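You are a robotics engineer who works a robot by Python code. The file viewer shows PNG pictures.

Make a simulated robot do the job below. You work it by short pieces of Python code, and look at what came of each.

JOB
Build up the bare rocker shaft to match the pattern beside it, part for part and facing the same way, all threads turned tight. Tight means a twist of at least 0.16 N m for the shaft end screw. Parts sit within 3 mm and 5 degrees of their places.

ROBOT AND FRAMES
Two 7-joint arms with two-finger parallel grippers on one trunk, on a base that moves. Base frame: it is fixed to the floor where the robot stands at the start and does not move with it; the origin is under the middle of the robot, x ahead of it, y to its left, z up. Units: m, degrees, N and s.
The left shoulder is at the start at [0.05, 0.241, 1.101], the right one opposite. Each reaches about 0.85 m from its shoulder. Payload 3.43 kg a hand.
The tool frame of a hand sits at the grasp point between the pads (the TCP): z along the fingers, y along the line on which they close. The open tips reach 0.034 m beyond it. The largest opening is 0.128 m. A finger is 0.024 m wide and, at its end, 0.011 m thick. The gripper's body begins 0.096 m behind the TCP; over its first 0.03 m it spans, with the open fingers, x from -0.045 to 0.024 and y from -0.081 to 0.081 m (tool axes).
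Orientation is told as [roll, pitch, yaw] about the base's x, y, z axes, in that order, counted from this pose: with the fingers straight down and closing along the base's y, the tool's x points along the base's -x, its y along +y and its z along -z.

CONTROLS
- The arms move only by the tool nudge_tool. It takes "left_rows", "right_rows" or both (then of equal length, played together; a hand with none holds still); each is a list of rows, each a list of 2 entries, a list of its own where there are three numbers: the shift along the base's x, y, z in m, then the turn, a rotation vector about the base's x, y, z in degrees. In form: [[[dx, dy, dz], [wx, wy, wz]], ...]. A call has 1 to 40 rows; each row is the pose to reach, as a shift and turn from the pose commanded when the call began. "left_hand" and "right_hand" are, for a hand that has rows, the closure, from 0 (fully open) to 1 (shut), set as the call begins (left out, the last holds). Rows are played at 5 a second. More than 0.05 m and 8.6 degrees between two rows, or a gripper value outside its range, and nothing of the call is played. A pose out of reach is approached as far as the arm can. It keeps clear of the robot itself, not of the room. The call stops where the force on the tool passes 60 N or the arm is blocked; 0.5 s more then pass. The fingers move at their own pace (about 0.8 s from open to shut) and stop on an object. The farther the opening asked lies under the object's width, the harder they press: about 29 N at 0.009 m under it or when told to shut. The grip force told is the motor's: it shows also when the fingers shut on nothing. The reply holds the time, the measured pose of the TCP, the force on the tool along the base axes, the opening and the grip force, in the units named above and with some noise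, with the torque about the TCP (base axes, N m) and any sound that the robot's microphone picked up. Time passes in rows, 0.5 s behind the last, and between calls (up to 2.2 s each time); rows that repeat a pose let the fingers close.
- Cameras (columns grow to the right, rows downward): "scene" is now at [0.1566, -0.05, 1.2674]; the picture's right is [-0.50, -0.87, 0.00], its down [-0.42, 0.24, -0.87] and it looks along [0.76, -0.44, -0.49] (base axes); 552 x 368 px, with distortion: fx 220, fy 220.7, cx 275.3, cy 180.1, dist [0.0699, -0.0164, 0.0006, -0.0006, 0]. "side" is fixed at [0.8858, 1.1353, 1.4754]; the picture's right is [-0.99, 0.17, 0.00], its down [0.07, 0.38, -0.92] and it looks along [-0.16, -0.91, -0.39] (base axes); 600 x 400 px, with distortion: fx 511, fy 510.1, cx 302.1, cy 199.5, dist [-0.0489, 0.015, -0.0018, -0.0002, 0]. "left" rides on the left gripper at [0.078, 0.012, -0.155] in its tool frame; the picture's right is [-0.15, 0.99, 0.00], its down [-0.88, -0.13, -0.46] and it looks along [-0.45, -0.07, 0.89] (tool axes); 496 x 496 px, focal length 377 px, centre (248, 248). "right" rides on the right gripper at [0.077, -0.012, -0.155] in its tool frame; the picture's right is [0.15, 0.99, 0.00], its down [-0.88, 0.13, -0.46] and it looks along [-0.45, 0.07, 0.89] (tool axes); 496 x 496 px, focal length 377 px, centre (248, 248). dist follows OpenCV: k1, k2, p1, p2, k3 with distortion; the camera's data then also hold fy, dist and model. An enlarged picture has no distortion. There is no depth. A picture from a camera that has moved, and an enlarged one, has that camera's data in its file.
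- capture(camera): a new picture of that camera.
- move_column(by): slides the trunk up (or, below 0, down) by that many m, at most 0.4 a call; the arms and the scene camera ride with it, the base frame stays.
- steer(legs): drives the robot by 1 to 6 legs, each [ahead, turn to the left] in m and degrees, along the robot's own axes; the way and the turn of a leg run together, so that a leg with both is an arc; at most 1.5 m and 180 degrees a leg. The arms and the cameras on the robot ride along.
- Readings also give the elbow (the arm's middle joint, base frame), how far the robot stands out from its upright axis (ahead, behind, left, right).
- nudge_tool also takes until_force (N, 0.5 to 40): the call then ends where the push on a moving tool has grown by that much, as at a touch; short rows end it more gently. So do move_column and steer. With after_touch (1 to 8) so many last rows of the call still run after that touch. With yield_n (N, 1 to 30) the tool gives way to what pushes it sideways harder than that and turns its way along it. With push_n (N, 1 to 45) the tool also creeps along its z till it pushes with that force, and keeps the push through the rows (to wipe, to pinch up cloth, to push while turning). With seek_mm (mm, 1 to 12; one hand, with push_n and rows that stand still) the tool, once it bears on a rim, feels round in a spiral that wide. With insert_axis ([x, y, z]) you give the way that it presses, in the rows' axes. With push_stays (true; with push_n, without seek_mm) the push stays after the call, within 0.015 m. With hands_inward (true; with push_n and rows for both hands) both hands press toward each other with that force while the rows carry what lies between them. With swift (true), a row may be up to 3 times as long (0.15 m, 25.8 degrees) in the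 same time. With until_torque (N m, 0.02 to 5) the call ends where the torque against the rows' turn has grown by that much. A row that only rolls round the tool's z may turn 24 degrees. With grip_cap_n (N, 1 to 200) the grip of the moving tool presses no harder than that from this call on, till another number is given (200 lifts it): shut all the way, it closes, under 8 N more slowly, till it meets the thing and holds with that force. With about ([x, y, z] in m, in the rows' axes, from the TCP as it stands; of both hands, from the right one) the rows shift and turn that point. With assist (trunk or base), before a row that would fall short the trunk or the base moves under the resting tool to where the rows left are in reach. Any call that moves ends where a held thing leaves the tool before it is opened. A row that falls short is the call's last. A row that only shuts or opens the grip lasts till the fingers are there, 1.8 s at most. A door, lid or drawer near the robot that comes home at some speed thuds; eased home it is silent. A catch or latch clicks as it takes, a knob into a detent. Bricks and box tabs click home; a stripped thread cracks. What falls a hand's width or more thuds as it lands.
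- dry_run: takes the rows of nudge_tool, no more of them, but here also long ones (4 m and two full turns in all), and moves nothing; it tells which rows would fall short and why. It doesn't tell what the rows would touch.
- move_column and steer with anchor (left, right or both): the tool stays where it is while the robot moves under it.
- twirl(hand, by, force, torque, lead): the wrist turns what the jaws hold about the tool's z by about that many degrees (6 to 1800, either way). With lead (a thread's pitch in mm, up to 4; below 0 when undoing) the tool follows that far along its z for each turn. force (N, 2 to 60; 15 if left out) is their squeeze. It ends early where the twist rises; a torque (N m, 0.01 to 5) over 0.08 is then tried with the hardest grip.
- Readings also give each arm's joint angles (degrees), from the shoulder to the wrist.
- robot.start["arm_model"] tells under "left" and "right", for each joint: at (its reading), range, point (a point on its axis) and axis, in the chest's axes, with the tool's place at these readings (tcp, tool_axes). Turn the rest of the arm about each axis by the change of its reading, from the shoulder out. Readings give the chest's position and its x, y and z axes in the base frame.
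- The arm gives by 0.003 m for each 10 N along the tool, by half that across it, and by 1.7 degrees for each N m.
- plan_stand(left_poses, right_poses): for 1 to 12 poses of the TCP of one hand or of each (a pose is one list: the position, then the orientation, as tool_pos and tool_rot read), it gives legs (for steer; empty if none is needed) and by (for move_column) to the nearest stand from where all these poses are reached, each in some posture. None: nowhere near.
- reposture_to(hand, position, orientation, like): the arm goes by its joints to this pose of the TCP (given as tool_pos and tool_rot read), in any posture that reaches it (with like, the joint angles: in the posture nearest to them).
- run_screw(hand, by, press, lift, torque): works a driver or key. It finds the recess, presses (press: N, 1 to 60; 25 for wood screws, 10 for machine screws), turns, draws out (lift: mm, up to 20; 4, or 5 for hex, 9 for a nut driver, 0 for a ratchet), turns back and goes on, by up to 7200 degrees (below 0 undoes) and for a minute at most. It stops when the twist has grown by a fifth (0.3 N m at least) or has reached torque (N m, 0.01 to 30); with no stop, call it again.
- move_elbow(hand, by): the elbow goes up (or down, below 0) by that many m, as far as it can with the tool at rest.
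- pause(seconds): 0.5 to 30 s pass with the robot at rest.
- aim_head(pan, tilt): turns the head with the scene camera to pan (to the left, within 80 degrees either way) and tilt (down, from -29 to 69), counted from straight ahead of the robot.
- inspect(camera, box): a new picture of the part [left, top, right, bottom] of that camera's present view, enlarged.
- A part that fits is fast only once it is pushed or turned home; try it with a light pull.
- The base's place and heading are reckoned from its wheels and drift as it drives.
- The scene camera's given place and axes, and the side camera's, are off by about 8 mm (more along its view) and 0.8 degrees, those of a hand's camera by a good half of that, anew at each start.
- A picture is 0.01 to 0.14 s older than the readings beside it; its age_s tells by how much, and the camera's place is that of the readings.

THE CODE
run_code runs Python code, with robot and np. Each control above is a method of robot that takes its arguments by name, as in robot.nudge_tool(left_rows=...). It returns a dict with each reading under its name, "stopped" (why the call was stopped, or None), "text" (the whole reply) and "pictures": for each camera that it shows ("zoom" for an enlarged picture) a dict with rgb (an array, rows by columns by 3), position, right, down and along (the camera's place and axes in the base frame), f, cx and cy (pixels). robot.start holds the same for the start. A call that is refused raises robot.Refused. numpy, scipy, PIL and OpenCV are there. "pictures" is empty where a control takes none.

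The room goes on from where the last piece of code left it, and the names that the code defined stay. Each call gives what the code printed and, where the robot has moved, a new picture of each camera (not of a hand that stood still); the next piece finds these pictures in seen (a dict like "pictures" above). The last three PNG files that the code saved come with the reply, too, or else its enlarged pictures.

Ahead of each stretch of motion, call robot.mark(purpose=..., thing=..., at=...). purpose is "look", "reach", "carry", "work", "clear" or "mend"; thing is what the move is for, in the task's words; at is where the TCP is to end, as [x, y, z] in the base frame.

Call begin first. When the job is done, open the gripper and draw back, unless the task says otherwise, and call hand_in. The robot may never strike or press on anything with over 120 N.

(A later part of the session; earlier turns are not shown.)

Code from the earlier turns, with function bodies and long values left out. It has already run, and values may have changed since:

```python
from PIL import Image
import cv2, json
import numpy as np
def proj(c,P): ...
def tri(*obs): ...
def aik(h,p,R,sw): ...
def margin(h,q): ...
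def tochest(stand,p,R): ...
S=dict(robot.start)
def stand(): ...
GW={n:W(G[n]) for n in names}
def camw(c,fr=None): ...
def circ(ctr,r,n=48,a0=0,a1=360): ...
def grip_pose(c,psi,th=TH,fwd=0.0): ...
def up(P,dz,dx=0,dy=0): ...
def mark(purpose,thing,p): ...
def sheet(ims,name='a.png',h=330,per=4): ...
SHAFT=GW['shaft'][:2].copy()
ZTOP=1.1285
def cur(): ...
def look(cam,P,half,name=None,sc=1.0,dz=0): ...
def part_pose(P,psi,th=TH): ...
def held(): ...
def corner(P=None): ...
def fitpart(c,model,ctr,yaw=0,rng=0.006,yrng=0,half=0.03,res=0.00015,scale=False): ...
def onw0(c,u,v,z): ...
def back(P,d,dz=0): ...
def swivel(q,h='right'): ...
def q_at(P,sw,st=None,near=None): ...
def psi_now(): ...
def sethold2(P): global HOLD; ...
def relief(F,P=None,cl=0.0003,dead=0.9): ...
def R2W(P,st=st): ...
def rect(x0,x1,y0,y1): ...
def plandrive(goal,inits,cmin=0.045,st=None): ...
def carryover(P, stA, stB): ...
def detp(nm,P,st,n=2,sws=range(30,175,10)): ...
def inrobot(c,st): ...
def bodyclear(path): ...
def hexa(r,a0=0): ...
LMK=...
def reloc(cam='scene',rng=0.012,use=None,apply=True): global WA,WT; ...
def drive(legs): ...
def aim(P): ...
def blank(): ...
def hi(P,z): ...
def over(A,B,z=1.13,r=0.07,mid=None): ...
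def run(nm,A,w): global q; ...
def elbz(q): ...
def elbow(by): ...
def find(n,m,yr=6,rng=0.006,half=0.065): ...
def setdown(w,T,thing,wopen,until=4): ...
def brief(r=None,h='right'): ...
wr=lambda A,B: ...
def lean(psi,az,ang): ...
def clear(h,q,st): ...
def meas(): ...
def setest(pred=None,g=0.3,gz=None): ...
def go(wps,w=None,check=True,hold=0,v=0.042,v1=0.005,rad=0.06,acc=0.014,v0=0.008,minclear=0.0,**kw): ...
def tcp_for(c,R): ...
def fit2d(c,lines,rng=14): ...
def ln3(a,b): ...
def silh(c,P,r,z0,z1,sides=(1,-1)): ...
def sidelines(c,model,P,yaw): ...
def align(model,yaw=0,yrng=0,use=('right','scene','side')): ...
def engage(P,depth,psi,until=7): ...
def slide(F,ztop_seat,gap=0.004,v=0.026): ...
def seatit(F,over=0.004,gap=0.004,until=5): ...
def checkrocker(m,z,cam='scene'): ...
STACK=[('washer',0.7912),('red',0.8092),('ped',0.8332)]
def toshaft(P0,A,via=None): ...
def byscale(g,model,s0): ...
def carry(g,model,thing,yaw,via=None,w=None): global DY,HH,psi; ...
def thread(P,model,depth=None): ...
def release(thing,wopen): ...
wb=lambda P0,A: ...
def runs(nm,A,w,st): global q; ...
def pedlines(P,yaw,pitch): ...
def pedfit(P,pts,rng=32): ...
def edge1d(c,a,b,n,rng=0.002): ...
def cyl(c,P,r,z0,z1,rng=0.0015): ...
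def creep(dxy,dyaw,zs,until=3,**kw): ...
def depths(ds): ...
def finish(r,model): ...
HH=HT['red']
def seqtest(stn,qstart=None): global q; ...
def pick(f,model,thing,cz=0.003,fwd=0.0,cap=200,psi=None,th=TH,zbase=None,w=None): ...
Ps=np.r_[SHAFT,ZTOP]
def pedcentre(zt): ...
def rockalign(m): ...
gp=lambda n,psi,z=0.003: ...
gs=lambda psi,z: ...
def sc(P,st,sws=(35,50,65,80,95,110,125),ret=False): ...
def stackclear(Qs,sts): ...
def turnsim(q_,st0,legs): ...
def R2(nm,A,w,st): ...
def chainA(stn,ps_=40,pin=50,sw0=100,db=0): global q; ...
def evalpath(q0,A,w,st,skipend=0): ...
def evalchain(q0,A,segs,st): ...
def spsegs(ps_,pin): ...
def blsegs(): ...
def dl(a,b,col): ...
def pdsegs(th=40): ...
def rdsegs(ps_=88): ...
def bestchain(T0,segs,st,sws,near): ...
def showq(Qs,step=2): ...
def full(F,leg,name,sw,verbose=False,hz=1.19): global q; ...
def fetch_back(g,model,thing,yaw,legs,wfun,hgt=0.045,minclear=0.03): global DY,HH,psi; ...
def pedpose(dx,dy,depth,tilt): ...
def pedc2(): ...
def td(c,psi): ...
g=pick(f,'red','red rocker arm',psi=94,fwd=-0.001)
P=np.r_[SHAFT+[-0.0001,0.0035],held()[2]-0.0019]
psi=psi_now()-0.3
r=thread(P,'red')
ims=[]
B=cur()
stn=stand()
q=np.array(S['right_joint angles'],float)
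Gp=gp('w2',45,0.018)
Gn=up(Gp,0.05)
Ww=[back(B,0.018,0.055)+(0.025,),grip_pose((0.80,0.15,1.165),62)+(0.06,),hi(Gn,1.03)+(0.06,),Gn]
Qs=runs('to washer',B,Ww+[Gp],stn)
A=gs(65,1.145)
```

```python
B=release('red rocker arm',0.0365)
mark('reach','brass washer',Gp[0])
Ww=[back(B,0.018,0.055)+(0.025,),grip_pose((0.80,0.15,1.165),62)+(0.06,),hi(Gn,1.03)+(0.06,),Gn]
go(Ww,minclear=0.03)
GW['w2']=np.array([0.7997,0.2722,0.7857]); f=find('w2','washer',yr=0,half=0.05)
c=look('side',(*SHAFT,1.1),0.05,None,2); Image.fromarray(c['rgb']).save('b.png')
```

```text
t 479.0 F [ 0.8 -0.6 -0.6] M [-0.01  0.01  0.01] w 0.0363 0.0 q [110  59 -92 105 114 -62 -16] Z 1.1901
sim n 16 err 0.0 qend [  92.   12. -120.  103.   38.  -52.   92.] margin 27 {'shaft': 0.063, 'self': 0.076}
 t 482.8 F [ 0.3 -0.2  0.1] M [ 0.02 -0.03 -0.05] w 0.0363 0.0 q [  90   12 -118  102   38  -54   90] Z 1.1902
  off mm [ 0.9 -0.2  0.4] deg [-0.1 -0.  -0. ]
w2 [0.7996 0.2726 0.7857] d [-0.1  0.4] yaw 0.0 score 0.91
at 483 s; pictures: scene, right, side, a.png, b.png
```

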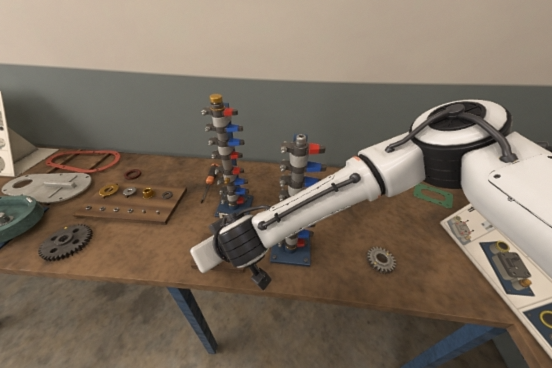

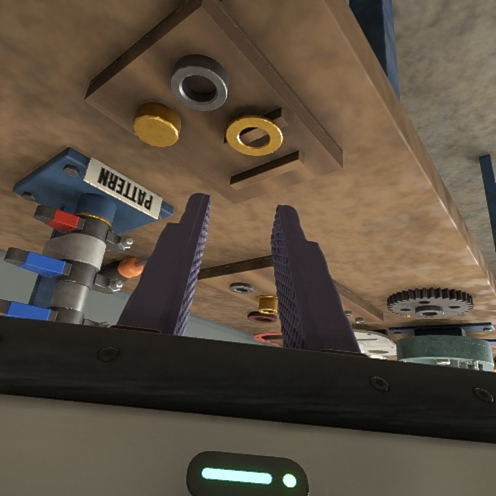

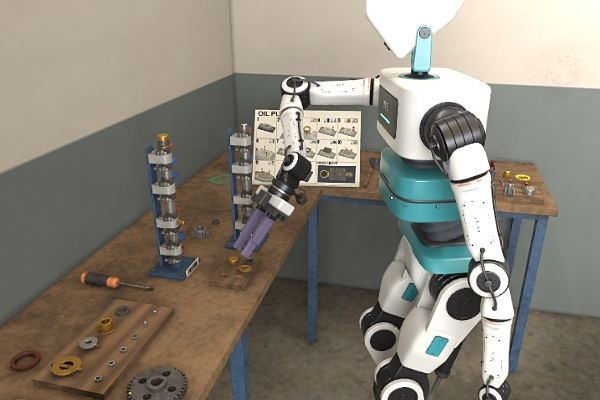

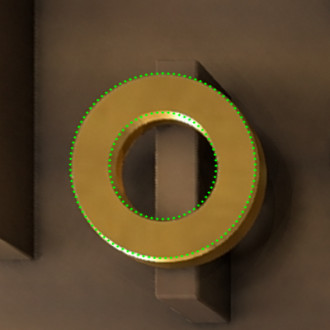

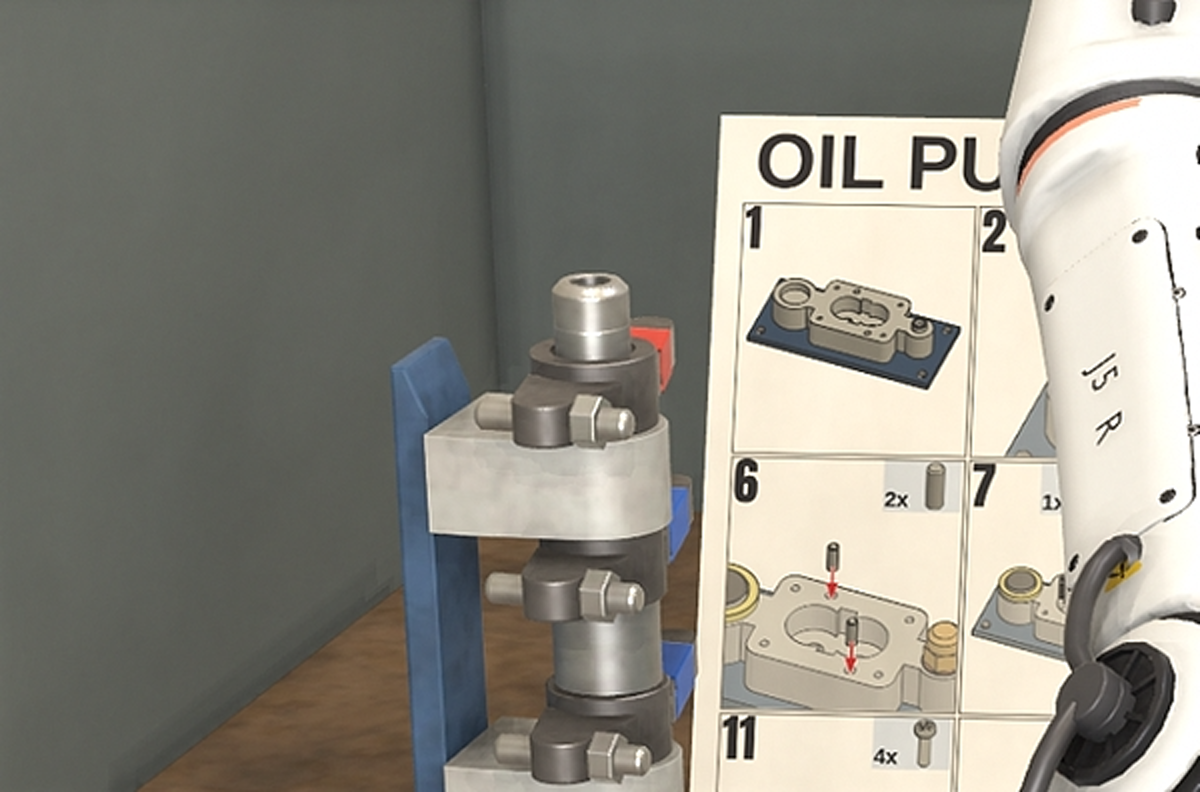

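```python
LMK.pop('w2')
g=pick(f,'washer','brass washer',psi=45,cz=0.0185,fwd=-0.001,cap=15,w=0.045)
```

```text
sim n 6 err 0.0 qend [  84.   11. -120.   97.   31.  -51.   92.] margin 27 {'shaft': 0.084, 'self': 0.073}
 t 484.5 F [-0.3  1.5 -0.3] M [-0.02  0.02 -0.02] w 0.0452 0.1 q [  84   11 -120   98   30  -52   92] Z 1.1901
  off mm [ 0.  -0.2 -0.4] deg [-0.1 -0.  -0. ]
 t 485.5 F [ 0.4 -0.4  0.3] M [ 0.02 -0.01  0.03] w 0.0328 14.4 q [  84   11 -120   98   30  -52   92] Z 1.1901
held at [2.9 0.  7.9] yaw 0.0 psi 45.0 score 0.87
at 486 s; pictures: scene, right, side, a.png
```

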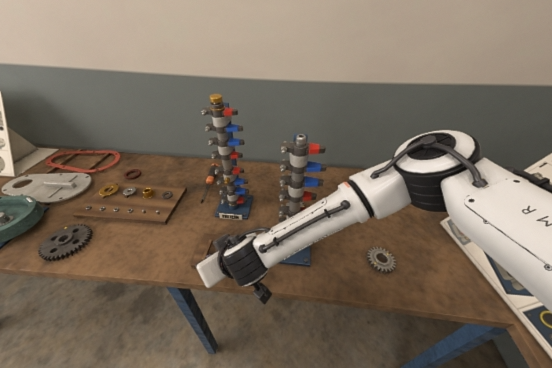

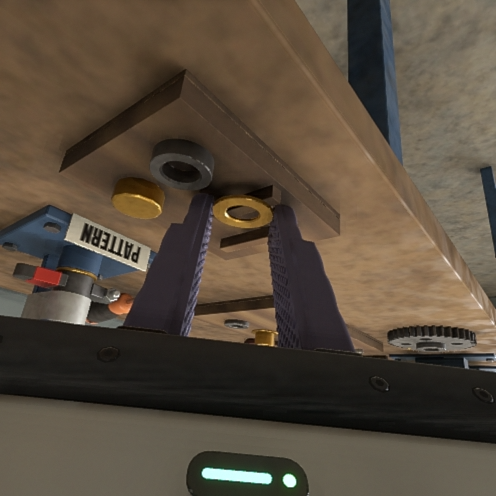

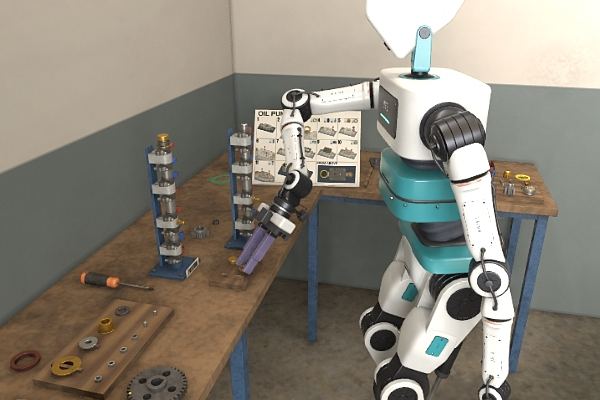

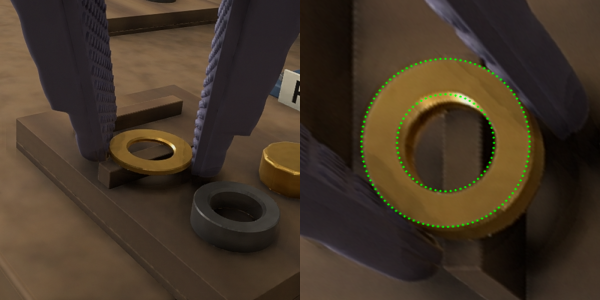

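```python
psi=78
carry(g,'washer','brass washer',None,w=lambda P0,A:[up(P0,0.25)+(0.08,),up(A,0.03,-0.03,0.09)+(0.04,),up(A,0.014)+(0.012,),up(A,-0.004)])
o=align('washer')
```

```text
sim n 16 err 0.0 qend [114.  58. -91. 103. 116. -66. -13.] margin 28 {'shaft': 0.066, 'self': 0.074}
 t 489.1 F [ 0.5 -0.4 -1.1] M [-0.01 -0.    0.02] w 0.0327 13.7 q [112  58 -88 103 115 -68 -12] Z 1.1904
  off mm [-0.9  0.6  1.4] deg [-0.   0.1 -0. ]
  right part d [ 0.1 -0.3] shaft d [ 0.5 -2.7] yaw 0.0 sc 0.81 1.0
  scene part d [-2.1  3.2] shaft d [-3.2  4. ] yaw 0.0 sc 0.22 0.58
 side px [  6.5 -12.6] sc 0.58 0.54
 tri - model mm [-1.7  1.9  1.4] res [0.0015, 0.0019, 0.0022] part-shaft [-2.6  2.5]
at 489 s; pictures: scene, right, side, a.png
```

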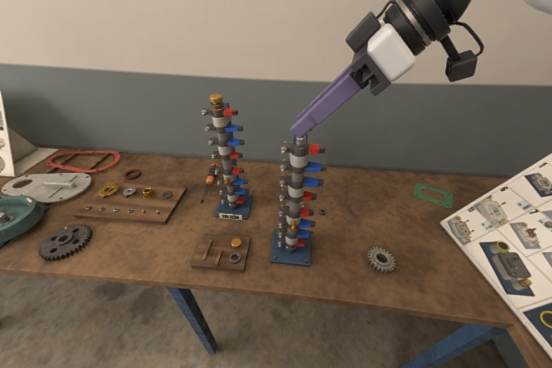

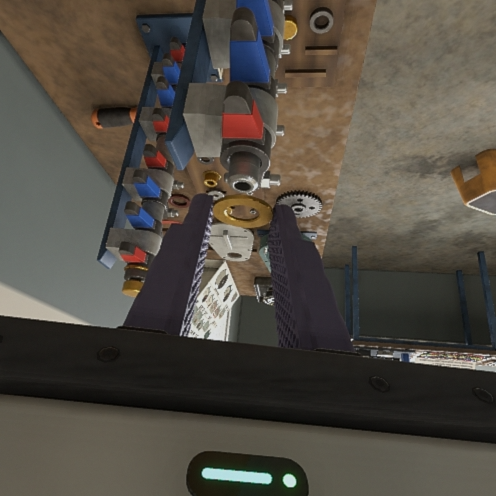

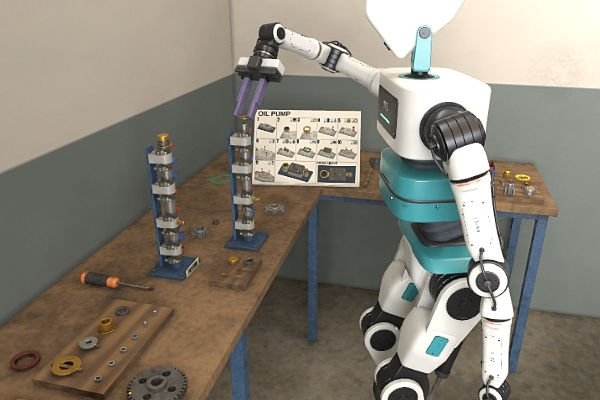

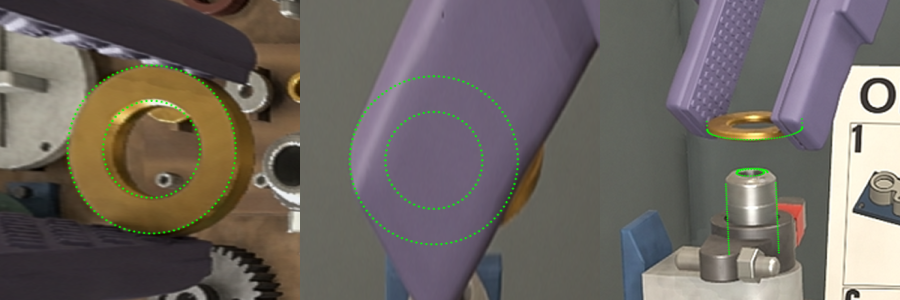

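```python
o=align('washer',use=('right','side')); Pp=o['P']
ims=[]
for cam in('scene','side'):
    c=look(cam,Ps+[0,0,0.008],0.02,None,2); im=c['rgb'].copy(); cw=camw(c)
    for P_,r_ in((Pp,0.017),(Pp-[0,0,0.003],0.017),(Pp,0.0095),(Ps,0.005),(Ps-[0,0,0.0105],0.009)):
        for u in proj(cw,circ(P_,r_,50)): cv2.circle(im,(int(u[0]*16),int(u[1]*16)),12,(0,255,0),-1,cv2.LINE_AA,4)
    m=proj(cw,Ps+[0,0,0.008]).astype(int); h_=220 if cam=='scene' else 150; ims.append(im[max(m[1]-h_,0):m[1]+h_,max(m[0]-h_,0):m[0]+h_])
sheet(ims,'b.png',h=600)
```

```text
right part d [-0.2 -0.3] shaft d [ 0.5 -2.7] yaw 0.0 sc 0.82 1.0
 side px [  6.7 -12.5] sc 0.58 0.54
 tri - model mm [-1.3 -1.8  2.5] res [0.0002, 0.0002] part-shaft [-2.2 -1.3]
at 489 s; pictures: a.png, b.png
```

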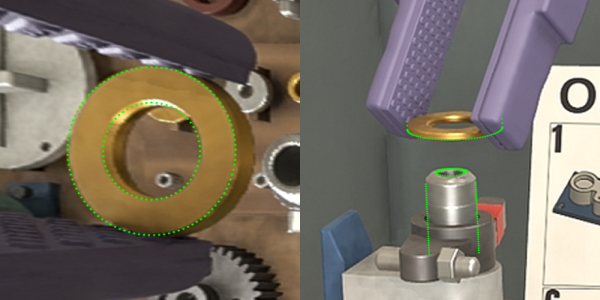

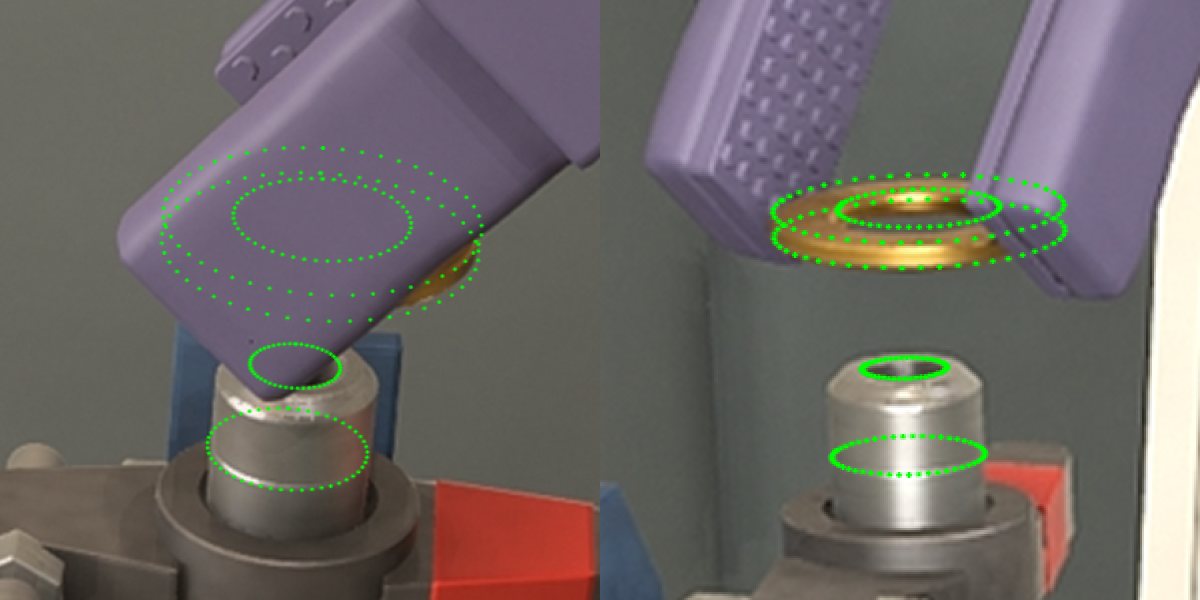

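```python
sethold2(Pp)
r=creep(SHAFT-Pp[:2]+[-0.0001,-0.0001],0,depths([-11,-6,-2.5,0.5,3,5.5,8,10,12,14,15.5,16.8,18,19.2]),until=4)
ims=[]
for cam in('scene','side','right'):
    c=look(cam,Ps+[0,0,-0.01],0.025,None,2); m=proj(camw(c),Ps+[0,0,-0.01]).astype(int); h_={'scene':260,'side':180,'right':450}[cam]; ims.append(c['rgb'][max(m[1]-h_,0):m[1]+h_,max(m[0]-h_,0):m[0]+h_])
sheet(ims,'b.png',h=420); print(corner())
```

```text
stopped: stopped in row 13 (right hand): the force on the tool changed by as much as was asked; the commanded pose now  []
 t 492.3 F [-1.9 -0.2  0.5] M [0.02 0.02 0.03] w 0.0327 14.1 q [110  59 -92 105 114 -63 -14] Z 1.1894
  meanF [-1.9 -0.2  0.5] part [0.854  0.0796 1.1167] depth 14.8
[0.8546 0.0786 1.1063]
at 492 s; pictures: scene, right, side, b.png
```

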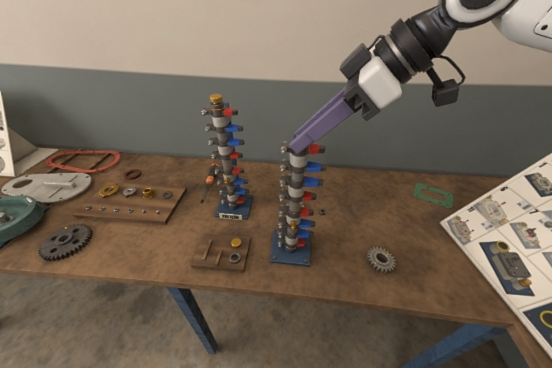

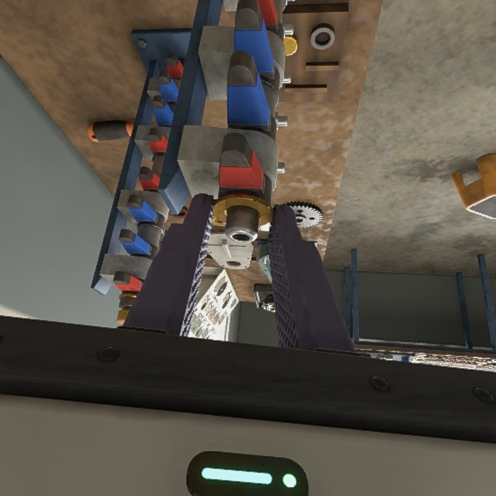

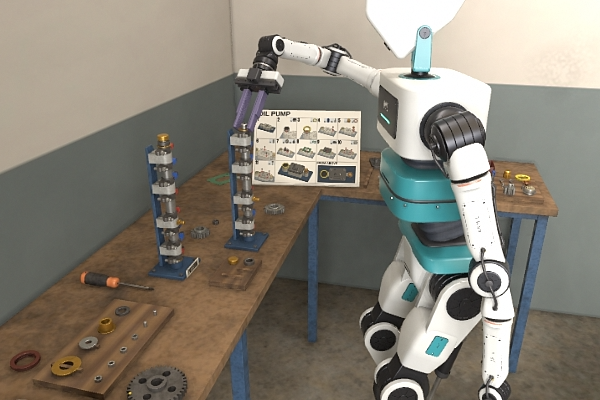

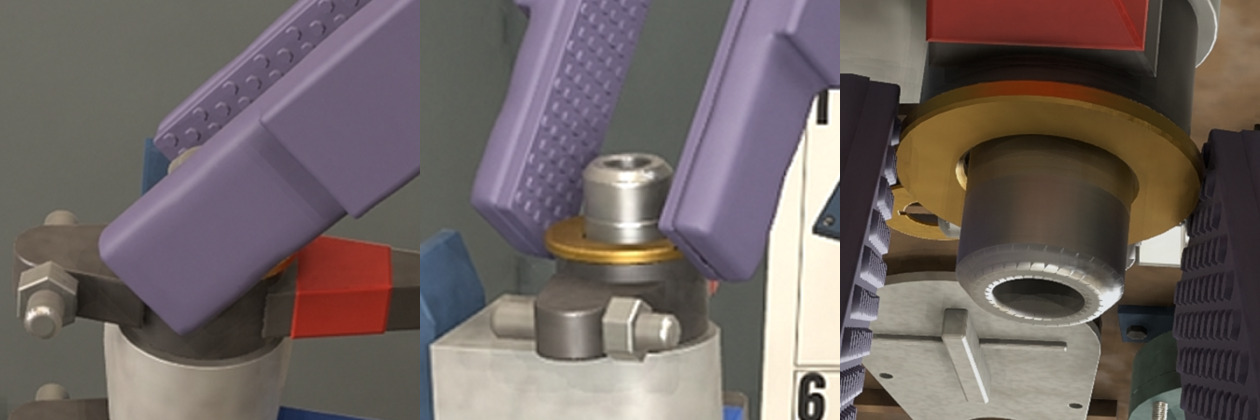

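```python
STACK.append(('washer',1.1142))
B=release('brass washer',0.0405)
GW['collar']=np.array([0.8025,0.2278,0.7848]); Gp=gp('collar',48,0.0175); Gn=up(Gp,0.05)
mark('reach','dark collar',Gp[0])
Ww=[back(B,0.012,0.05)+(0.025,),grip_pose((0.79,0.13,1.16),62)+(0.06,),hi(Gn,1.03)+(0.06,),Gn]
q=np.array(S['right_joint angles'],float); Qs=runs('to collar',B,Ww+[Gp],stand()); sc_=[stackclear([a],stand()) for a in Qs]; print(sc_)
assert min(sc_[3:])>0.02
go(Ww,minclear=0.03)
f=find('collar','collar',yr=0,half=0.05)
c=look('side',(*SHAFT,1.11),0.03,None,2); c2=look('scene',(*SHAFT,1.11),0.03,None,2); sheet([c['rgb'],c2['rgb']],'b.png',h=400)
```

```text
t 493.4 F [-0.4 -0.4 -0.7] M [ 0.05  0.   -0.02] w 0.0408 0.0 q [110  59 -92 105 114 -63 -14] Z 1.1895
to collar sim n 16 err 0.0 qend [  82.   21. -119.  105.   26.  -49.   88.] margin 23 {'shaft': 0.05, 'self': 0.092}
[0.004, 0.021, 0.029, 0.033, 0.022, 0.022, 0.028, 0.033, 0.024, 0.028, 0.028, 0.028, 0.028, 0.028, 0.028, 0.028]
sim n 15 err 0.0 qend [  89.   22. -118.  110.   34.  -52.   85.] margin 23 {'shaft': 0.049, 'self': 0.097}
 t 496.8 F [ 0.2  0.1 -0.6] M [0.   0.   0.02] w 0.0408 0.0 q [  87   23 -116  109   33  -52   83] Z 1.1896
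  off mm [ 0.9  0.4 -1.3] deg [0.1 0.1 0.1]
collar [0.803  0.2294 0.7848] d [0.5 1.6] yaw 0.0 score 0.81
at 497 s; pictures: scene, right, side, a.png, b.png
```

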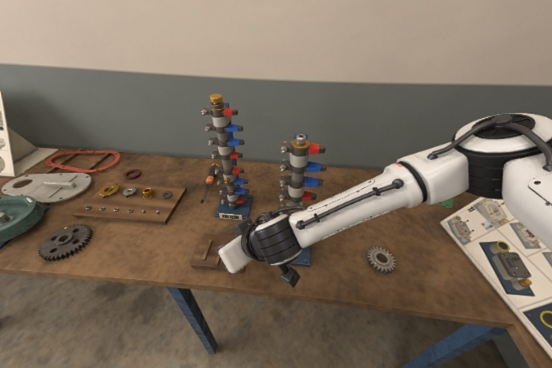

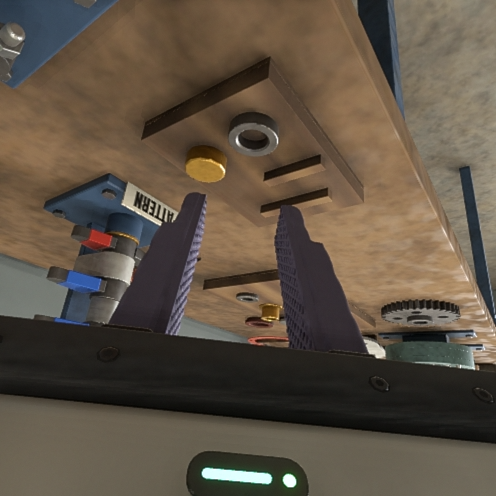

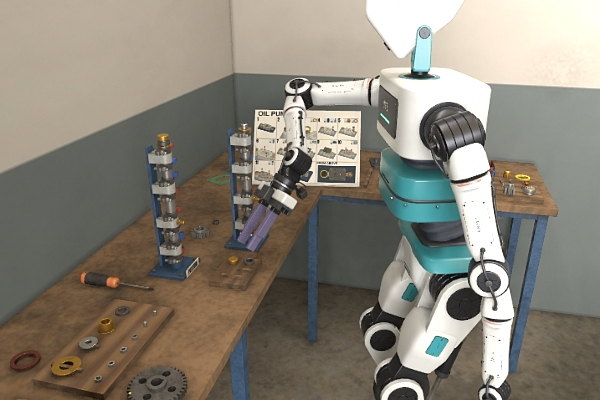

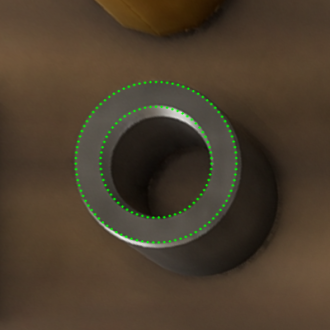

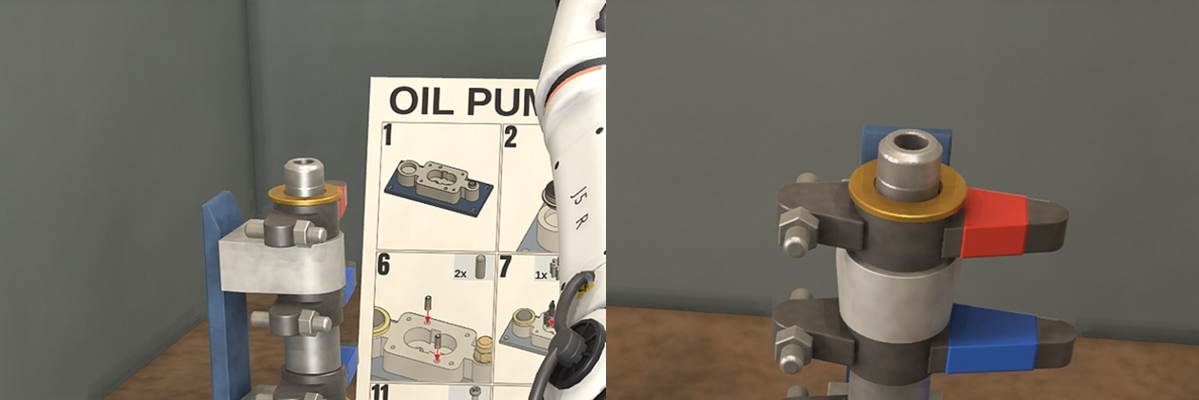

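```python
LMK.pop('collar'); f['p']=np.r_[(f['p'][:2]+GW['collar'][:2])/2,0.7848]
g=pick(f,'collar','dark collar',psi=48,cz=0.0175,fwd=-0.001,cap=200)
assert g and 0.027<S['right_grip_width']<0.031
psi=70
carry(g,'collar','dark collar',None,w=lambda P0,A:[up(P0,0.27,-0.008,0.008)+(0.08,),up(A,0.03,-0.04,0.09)+(0.04,),up(A,0.014)+(0.012,),up(A,-0.004)])
o=align('collar',use=('right','side')); Pp=o['P']
def overlay(Pp,ro,h,ri=0.0095):
    ims=[]
    for cam in('scene','side'):
        c=look(cam,Ps+[0,0,0.01],0.02,None,2); im=c['rgb'].copy(); cw=camw(c)
        for P_,r_ in((Pp,ro),(Pp-[0,0,h],ro),(Pp,ri),(Ps,0.005),(Ps-[0,0,0.0105],0.009)):
            for u in proj(cw,circ(P_,r_,50)): cv2.circle(im,(int(u[0]*16),int(u[1]*16)),12,(0,255,0),-1,cv2.LINE_AA,4)
        m=proj(cw,Ps+[0,0,0.01]).astype(int); h_=230 if cam=='scene' else 150; ims.append(im[max(m[1]-h_,0):m[1]+h_,max(m[0]-h_,0):m[0]+h_])
    sheet(ims,'b.png',h=600)
overlay(Pp,0.015,0.010)
```

```text
sim n 4 err 0.0 qend [  81.   22. -118.  105.   26.  -50.   86.] margin 29 {'shaft': 0.056, 'self': 0.093}
 t 498.0 F [-0.2  0.5  0. ] M [ 0.02 -0.02  0.  ] w 0.0408 0.1 q [  81   22 -118  105   26  -50   86] Z 1.1894
  off mm [ 0.  -0.3  0.2] deg [ 0.   0.  -0.1]
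 t 498.8 F [-0.4 -0.3  0. ] M [0.04 0.01 0.01] w 0.0289 29.3 q [  81   22 -118  105   26  -50   86] Z 1.1894
held at [ 0.5 -0.2  6.9] yaw 0.0 psi 47.9 score 0.72
sim n 16 err 0.0 qend [116.  58. -91. 107. 110. -66.  -0.] margin 27 {'shaft': 0.057, 'self': 0.095}
 t 502.4 F [-0.3  0.5 -0.9] M [-0.01  0.01  0.02] w 0.0289 29.0 q [114  58 -89 107 109 -67   0] Z 1.1896
  off mm [-0.2  0.4 -0.1] deg [-0.  -0.1 -0. ]
  right part d [ 0.2 -0.1] shaft d [ 0.6 -0.7] yaw 0.0 sc 0.75 1.0
 side px [ 0.9 -1.9] sc 0.44 0.53
 tri - model mm [-0.5  0.2  0.4] res [0.0002, 0.0002] part-shaft [-0.6  0.5]
at 502 s; pictures: scene, right, side, a.png, b.png
```

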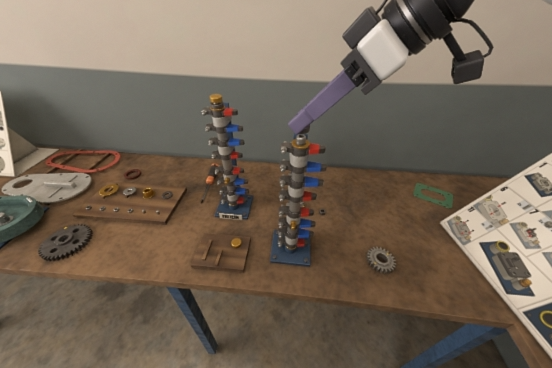

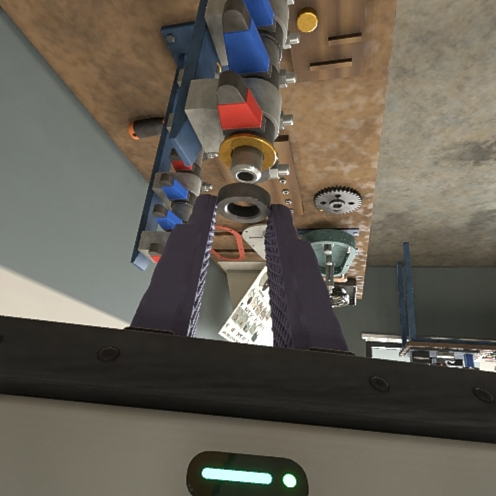

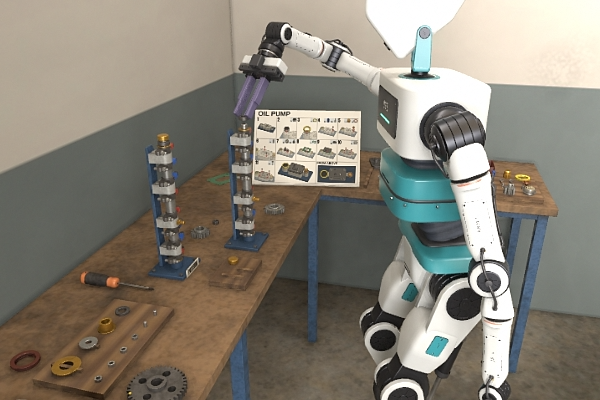

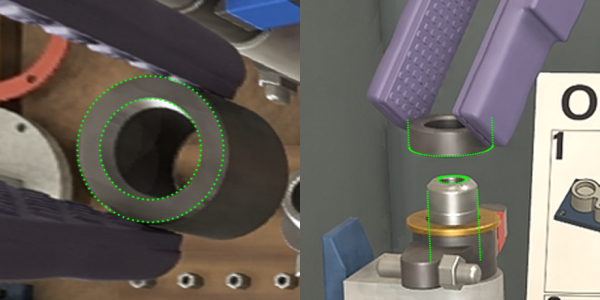

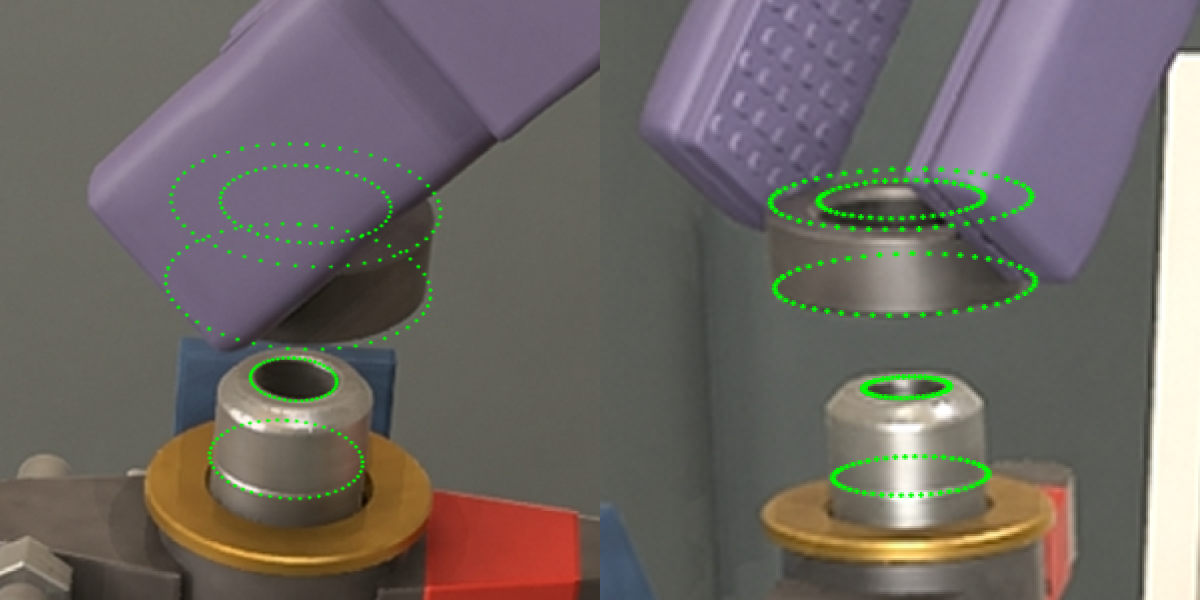

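```python
Pp=Pp+[0,0.0004,0]; sethold2(Pp)
r=creep(SHAFT-Pp[:2],0,depths([-9,-4.5,-1.5,1,3.5,6,8,9.5,11,12.3,13.5,14.7,16,17.2]),until=5)
def views(z=-0.01):
    ims=[]
    for cam in('scene','side','right'):
        c=look(cam,Ps+[0,0,z],0.025,None,2); m=proj(camw(c),Ps+[0,0,z]).astype(int); h_={'scene':260,'side':180,'right':450}[cam]; ims.append(c['rgb'][max(m[1]-h_,0):m[1]+h_,max(m[0]-h_,0):m[0]+h_])
    sheet(ims,'b.png',h=420)
views(); print(corner())
```

```text
stopped: stopped in row 14 (right hand): the force on the tool changed by as much as was asked; the commanded pose now  ['heard: snap']
 t 505.7 F [-0.2  0.2  1. ] M [ 0.07  0.02 -0.01] w 0.0289 29.0 q [111  59 -89 110 106 -64   0] Z 1.1895
  meanF [-0.2  0.2  1. ] part [0.8542 0.0799 1.1257] depth 12.8
[0.8545 0.0789 1.1184]
at 506 s; pictures: scene, right, side, b.png
```

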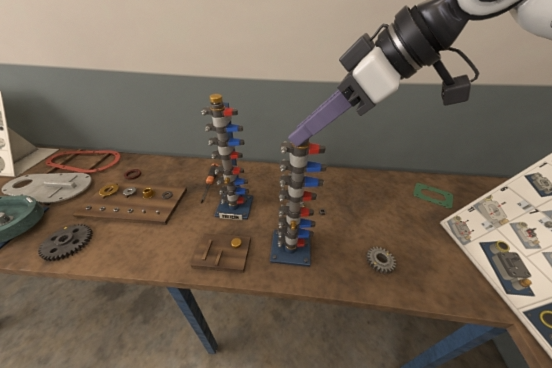

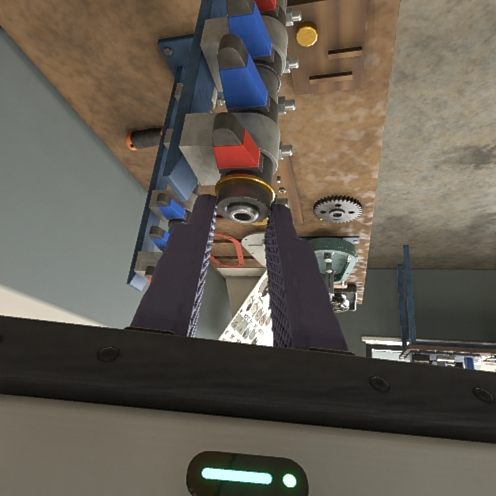

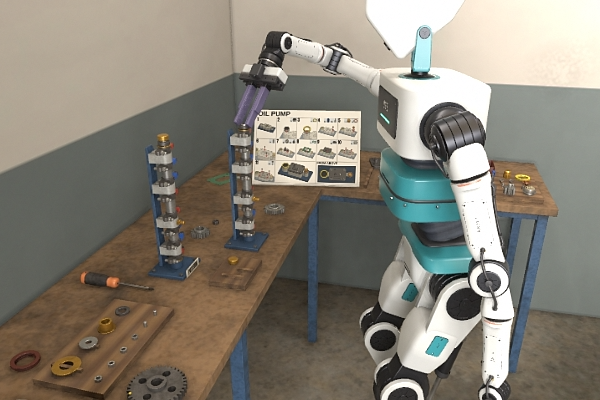

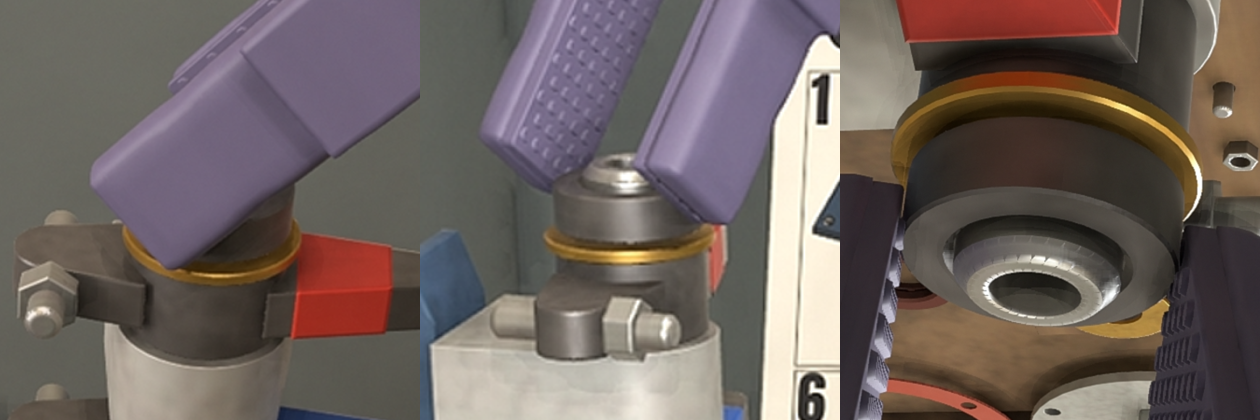

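```python
print(r['text'][:900])
PATP=np.array([0.995,0.2795])
ims=[]
for C in(SHAFT,PATP):
    for cam in('side',):
        c=look(cam,(*C,1.118),0.02,None,3); cw=camw(c); v=(C-cw['position'][:2]); v/=np.linalg.norm(v); nn=np.array([-v[1],v[0],0])
        # rectify on the vertical plane through the near face of the collar
        u=np.arange(-0.025,0.025,0.0001); zz=np.arange(1.145,1.095,-0.0001); U,Z=np.meshgrid(u,zz)
        X=np.r_[C-0.015*v,0]-U[...,None]*nn+Z[...,None]*np.array([0,0,1.]); uv=proj(cw,X.reshape(-1,3)).reshape(*U.shape,2).astype(np.float32)
        im=cv2.remap(c['rgb'],uv[...,0],uv[...,1],cv2.INTER_CUBIC)
        for z_ in(1.1112,1.1142,1.1242,1.1285): cv2.line(im,(215,int((1.145-z_)/0.0001)),(240,int((1.145-z_)/0.0001)),(0,255,0),1)
        ims.append(im)
sheet(ims,h=500)
```

```text
time_s: 505.7
left_tool_pos: [0.31, 0.3022, 0.3695]
left_tool_rot: [5.7, -0.1, -97.5]
left_contact_force: [-0.3, 0.5, -0.3]
left_moment: [0.03, -0.01, 0.01]
left_grip_width: 0.128
left_gripper_force: 0.1
left_joint angles: [-19.2, 14.1, -19.4, 16.2, -19.9, 12.9, -50.4]
left_elbow: [0.3202, 0.251, 0.8952]
right_tool_pos: [0.8175, -0.2556, 1.1525]
right_tool_rot: [-0.3, -40.1, 48.2]
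right_contact_force: [-0.1, 0.3, 1.0]
right_moment: [0.07, -0.01, -0.01]
right_grip_width: 0.0289
right_gripper_force: 29.0
right_joint angles: [111.2, 59.2, -89.2, 109.5, 106.5, -63.9, 0.3]
right_elbow: [0.5063, -0.5702, 1.2553]
right joints allow a turn about the tool's z of: [170.0, -170.0]
trunk travel left (down, up): [-0.361, 0.04]
robot x, y, heading: [0.3311, -0.059, -4.0]
stands out: [0.538, 0.28, 0.461, 0.56]
chest position: [0.3299, -0.0601, 1.1895]
chest axes: [[0.9974, -0.0715, 0.0], [0.0715, 0.997
at 506 s; pictures: a.png
```

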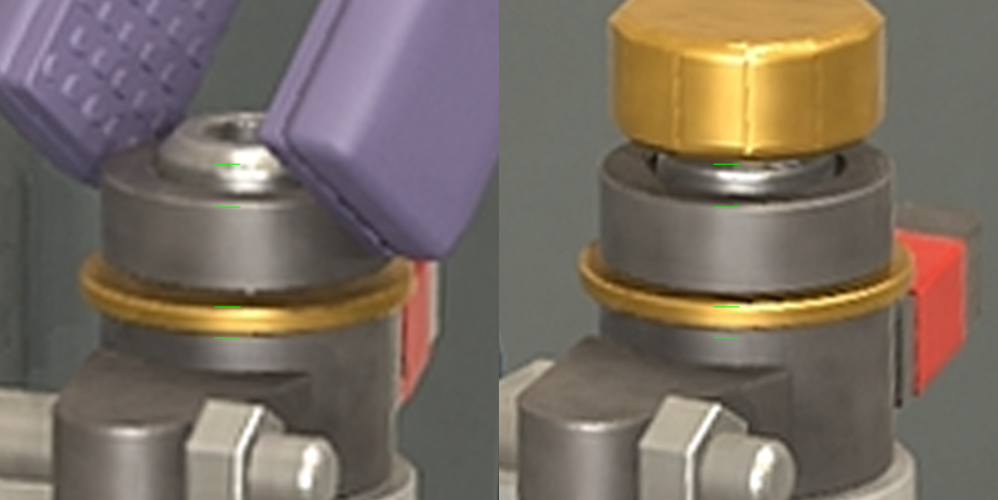

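```python
STACK.append(('collar',1.1245))
stn=stand(); GW['screw']=np.array([0.8465,0.2345,0.7875])
def detq(nm,P,st,sws=range(30,175,10),n=2):
    out=[]
    for sw in sws:
        for q_ in aik('right',*tochest(st,*P),sw):
            cl=clear('right',q_,st); cl.pop('bench'); cl['stack']=stackclear([q_],st) if P[0][2]<1.1 else 1; cl['shaft']=cl['shaft'] if P[0][2]<1.1 else 1; k=min(cl,key=cl.get)
            if q_[5]<0: out.append((min(margin('right',q_),q_[3]-5,cl[k]*500),sw,q_,k,cl[k]))
    out.sort(key=lambda a:-a[0])
    for o in out[:n]: print(nm,'sc',round(o[0]),'sw',o[1],o[2].round(0).astype(int),o[3],round(o[4],3))
for p_ in(-45,-15,15,45,75,105): detq('pick %d'%p_,td((*GW['screw'][:2],0.7775),p_),stn)
for p_ in(-45,15,75,135,195,255): detq('in %d'%p_,td((*SHAFT,1.131),p_),stn)
for p_ in(15,): detq('hover %d'%p_,td((*SHAFT,1.165),p_),stn)
```

```text
pick -45 sc 4 sw 30 [ 55  -9 -43  49  29 -97 101] stack 0.009
pick -45 sc 2 sw 40 [ 58  -7 -51  49  39 -95 105] stack 0.003
pick -15 sc 4 sw 30 [ 55  -9 -43  49  29 -97  71] stack 0.009
pick -15 sc 2 sw 40 [ 58  -7 -51  49  39 -95  75] stack 0.003
pick 15 sc 4 sw 30 [ 55  -9 -43  49  29 -97  41] stack 0.009
pick 15 sc 2 sw 40 [ 58  -7 -51  49  39 -95  45] stack 0.003
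pick 45 sc 4 sw 30 [ 55  -9 -43  49  29 -97  11] stack 0.009
pick 45 sc 2 sw 40 [ 58  -7 -51  49  39 -95  15] stack 0.003
pick 75 sc 4 sw 30 [ 55  -9 -43  49  29 -97 -19] stack 0.009
pick 75 sc 2 sw 40 [ 58  -7 -51  49  39 -95 -15] stack 0.003
pick 105 sc 4 sw 30 [ 55  -9 -43  49  29 -97 -49] stack 0.009
pick 105 sc 2 sw 40 [ 58  -7 -51  49  39 -95 -45] stack 0.003
in -45 sc 22 sw 120 [ 131   22 -117   74  128  -93  106] self 0.085
in -45 sc 20 sw 130 [ 136   19 -127   74  136  -88  102] self 0.08
in 15 sc 22 sw 120 [ 131   22 -117   74  128  -93   46] self 0.085
in 15 sc 20 sw 130 [ 136   19 -127   74  136  -88   42] self 0.08
in 75 sc 22 sw 120 [ 131   22 -117   74  128  -93  -14] self 0.085
in 75 sc 20 sw 130 [ 136   19 -127   74  136  -88  -18] self 0.08
in 135 sc 22 sw 120 [ 131   22 -117   74  128  -93  -74] self 0.085
in 135 sc 20 sw 130 [ 136   19 -127   74  136  -88  -78] self 0.08
in 195 sc 22 sw 120 [ 131   22 -117   74  128  -93 -134] self 0.085
in 195 sc 20 sw 130 [ 136   19 -127   74  136  -88 -138] self 0.08
in 255 sc 11 sw 140 [ 140   15 -136   74  144  -84  157] self 0.073
in 255 sc 10 sw 130 [ 136   19 -127   74  136  -88  162] self 0.08
hover 15 sc 21 sw 130 [ 137   18 -126   68  137  -93   40] self 0.076
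hover 15 sc 17 sw 120 [ 132   20 -116   68  129  -98   44] self 0.081
at 506 s; pictures: none, as the robot has not moved
```

```python
def scq(P,st,sws):
    b=(-99,)
    for sw in sws:
        for q_ in aik('right',*tochest(st,*P),sw):
            if q_[5]>0: continue
            s0=min(margin('right',q_),q_[3]-12,-q_[5])
            if s0<=b[0]: continue
            cl=clear('right',q_,st); cl.pop('bench')
            if P[0][2]<1.1: cl['stack']=stackclear([q_],st)
            else: cl.pop('shaft')
            s0=min(s0,min(cl.values())*500)
            if s0>b[0]: b=(round(s0),sw)
    return b
Pk=td((*GW['screw'][:2],0.7775),15); Pi=td((*SHAFT,1.14),45); st0=stand(); print(np.round(st0,3))
for x in(0.22,0.26,0.30,0.34,0.38):
  for y in(0.03,0.08,0.13,0.18,0.24):
    for h in(0,9,18,27,36,45):
        st=(x,y,h,st0[3]); a=scq(Pk,st,(30,50,70,90,110,130,150))
        if a[0]<15: continue
        b=scq(Pi,st,(90,105,120,135,150))
        if b[0]>=14: print(st[:3],a,b)
```

```text
[ 0.325  0.065 17.99   1.189]
(0.22, 0.18, 18) (18, 30) (16, 120)
(0.22, 0.24, 18) (16, 30) (16, 120)
(0.26, 0.24, 9) (16, 30) (18, 120)
at 506 s; pictures: none, as the robot has not moved
```

```python
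for th_ in(12,20,28,40):
    for p_ in(-15,15,45):
        P=grip_pose((*GW['screw'][:2],0.777),p_,th_); o_=[]
        for sw in(40,60,80,100,120):
            q_=q_at(P,sw,stn,[80,10,-100,80,30,-70,90])
            o_.append('   --   ' if q_ is None else '%3d/%.3f'%(margin('right',q_),stackclear([q_],stn)))
        print(th_,p_,o_, None if q_ is None else round(clear('right',q_,stn)['self'],3))
```

```text
12 -15 [' 16/0.032', ' 21/0.019', ' 23/0.011', ' 21/0.008', ' 17/0.012'] 0.045
12 15 [' 21/0.019', ' 26/0.009', ' 27/0.003', ' 26/0.002', ' 22/0.004'] 0.052
12 45 [' 23/0.003', ' 29/-0.006', ' 31/-0.013', ' 30/-0.015', ' 23/-0.012'] 0.059
20 -15 [' 16/0.055', ' 20/0.042', ' 22/0.033', ' 20/0.031', ' 16/0.035'] 0.042
20 15 [' 23/0.041', ' 29/0.030', ' 30/0.022', ' 29/0.020', ' 22/0.023'] 0.056
20 45 [' 29/0.011', ' 34/0.005', ' 37/0.001', ' 35/0.000', ' 22/0.001'] 0.067
28 -15 [' 15/0.064', ' 19/0.064', ' 20/0.056', ' 18/0.050', ' 13/0.055'] 0.038
28 15 [' 26/0.042', ' 30/0.042', ' 32/0.042', ' 30/0.039', ' 21/0.041'] 0.057
28 45 [' 33/0.006', ' 39/0.006', ' 42/0.006', ' 38/0.006', ' 20/0.006'] 0.074
40 -15 [' 14/0.077', ' 17/0.077', ' 17/0.072', ' 14/0.058', '  9/0.067'] 0.03
40 15 [' 28/0.043', ' 31/0.043', ' 33/0.043', ' 30/0.043', ' 18/0.043'] 0.054
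40 45 [' 39/0.004', ' 45/0.004', ' 47/0.004', ' 35/0.004', ' 17/0.004'] 0.081
at 506 s; pictures: none, as the robot has not moved
```

```python
B=cur(); stn=stand(); TS=24
Gp=grip_pose((*GW['screw'][:2],0.7772),15,TS,-0.003); Gn=up(Gp,0.05)
for sw in(None,100):
    q=np.array(S['right_joint angles'],float) if sw is None else q_at(B,sw); print(swivel(q))
    Ww=[back(B,0.012,0.045)+(0.025,),grip_pose((0.81,0.15,1.165),50,38)+(0.05,),grip_pose((0.825,0.24,1.03),22,32)+(0.06,),up(Gn,0.05,-0.004)+(0.03,),Gn]
    Qs=runs('to screw',B,Ww+[Gp],stn); print([stackclear([a],stn) for a in Qs],[round(margin('right',a)) for a in Qs],swivel(q))
    for pin in(45,):
        A=grip_pose((*SHAFT,1.155),pin,TS,-0.003); Qs=runs('up',Gp,[up(Gp,0.06)+(0.02,),up(Gp,0.30,-0.03,0.012)+(0.08,),up(A,0.035,-0.025,0.08)+(0.04,),up(A,0.014)+(0.012,),A],stn); print([stackclear([a],stn) for a in Qs],[round(margin('right',a)) for a in Qs],swivel(q))
        I_=R2('in',A,[up(A,-0.018)],stn)
        R2('upright',I_,[td((*SHAFT,1.138),pin)],stn)
```

```text
87.31772084680618
to screw sim n 17 err 0.0 qend [  89.    3. -120.   80.   67.  -58.   93.] margin 26 {'shaft': 0.049, 'pattern': 0.079, 'self': 0.06}
[0.008, 0.031, 0.035, 0.039, 0.032, 0.032, 0.04, 0.054, 0.051, 0.048, 0.045, 0.044, 0.036, 0.032, 0.032, 0.032, 0.033] [36, 37, 34, 32, 31, 33, 36, 41, 36, 33, 32, 31, 29, 28, 27, 27, 26] 113.65542222502229
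up sim n 16 err 0.0 qend [120.  42. -90.  98. 103. -86.  32.] margin 27 {'shaft': 0.048, 'pattern': 0.079, 'self': 0.058}
[0.032, 0.031, 0.037, 0.048, 0.051, 0.056, 0.069, 0.077, 0.066, 0.055, 0.056, 0.059, 0.049, 0.043, 0.036, 0.028] [27, 28, 29, 30, 31, 31, 31, 33, 33, 31, 30, 28, 27, 27, 28, 29] 93.40746479562861
in sim n 2 err 0.0 qend [119.  43. -91. 101. 102. -84.  33.] margin 30 {}
     sw 94 stack 0.012 elbow z 1.305
upright sim n 7 err 0.0 qend [ 118.   25.  -94.   72.  112. -105.   22.] margin 10 {'self': 0.093}
     sw 99 stack 0.009 elbow z 1.324
99.99126628041492
to screw sim n 17 err 0.0 qend [ 103.   -8. -141.   80.   85.  -41.   98.] margin 6 {'shaft': 0.064, 'pattern': 0.079, 'self': 0.036}
[0.008, 0.031, 0.035, 0.039, 0.032, 0.032, 0.04, 0.054, 0.051, 0.048, 0.045, 0.044, 0.044, 0.044, 0.044, 0.044, 0.044] [35, 36, 32, 29, 27, 28, 25, 23, 21, 19, 16, 14, 11, 9, 7, 6, 6] 141.89287881116093
up sim n 16 err 0.0 qend [ 137.   40. -112.   98.  115.  -74.   27.] margin 7 {'shaft': 0.064, 'pattern': 0.079, 'self': 0.035}
[0.044, 0.044, 0.045, 0.048, 0.051, 0.056, 0.069, 0.077, 0.066, 0.055, 0.056, 0.059, 0.049, 0.043, 0.036, 0.028] [7, 9, 11, 15, 18, 21, 24, 27, 31, 33, 33, 32, 32, 32, 32, 33] 110.60447343967978
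in sim n 2 err 0.0 qend [ 136.   40. -113.  101.  113.  -72.   29.] margin 34 {}
     sw 111 stack 0.012 elbow z 1.362
upright sim n 7 err 0.0 qend [ 129.   23. -114.   72.  126.  -95.   17.] margin 20 {'self': 0.086}
     sw 117 stack 0.009 elbow z 1.369
at 506 s; pictures: none, as the robot has not moved
```

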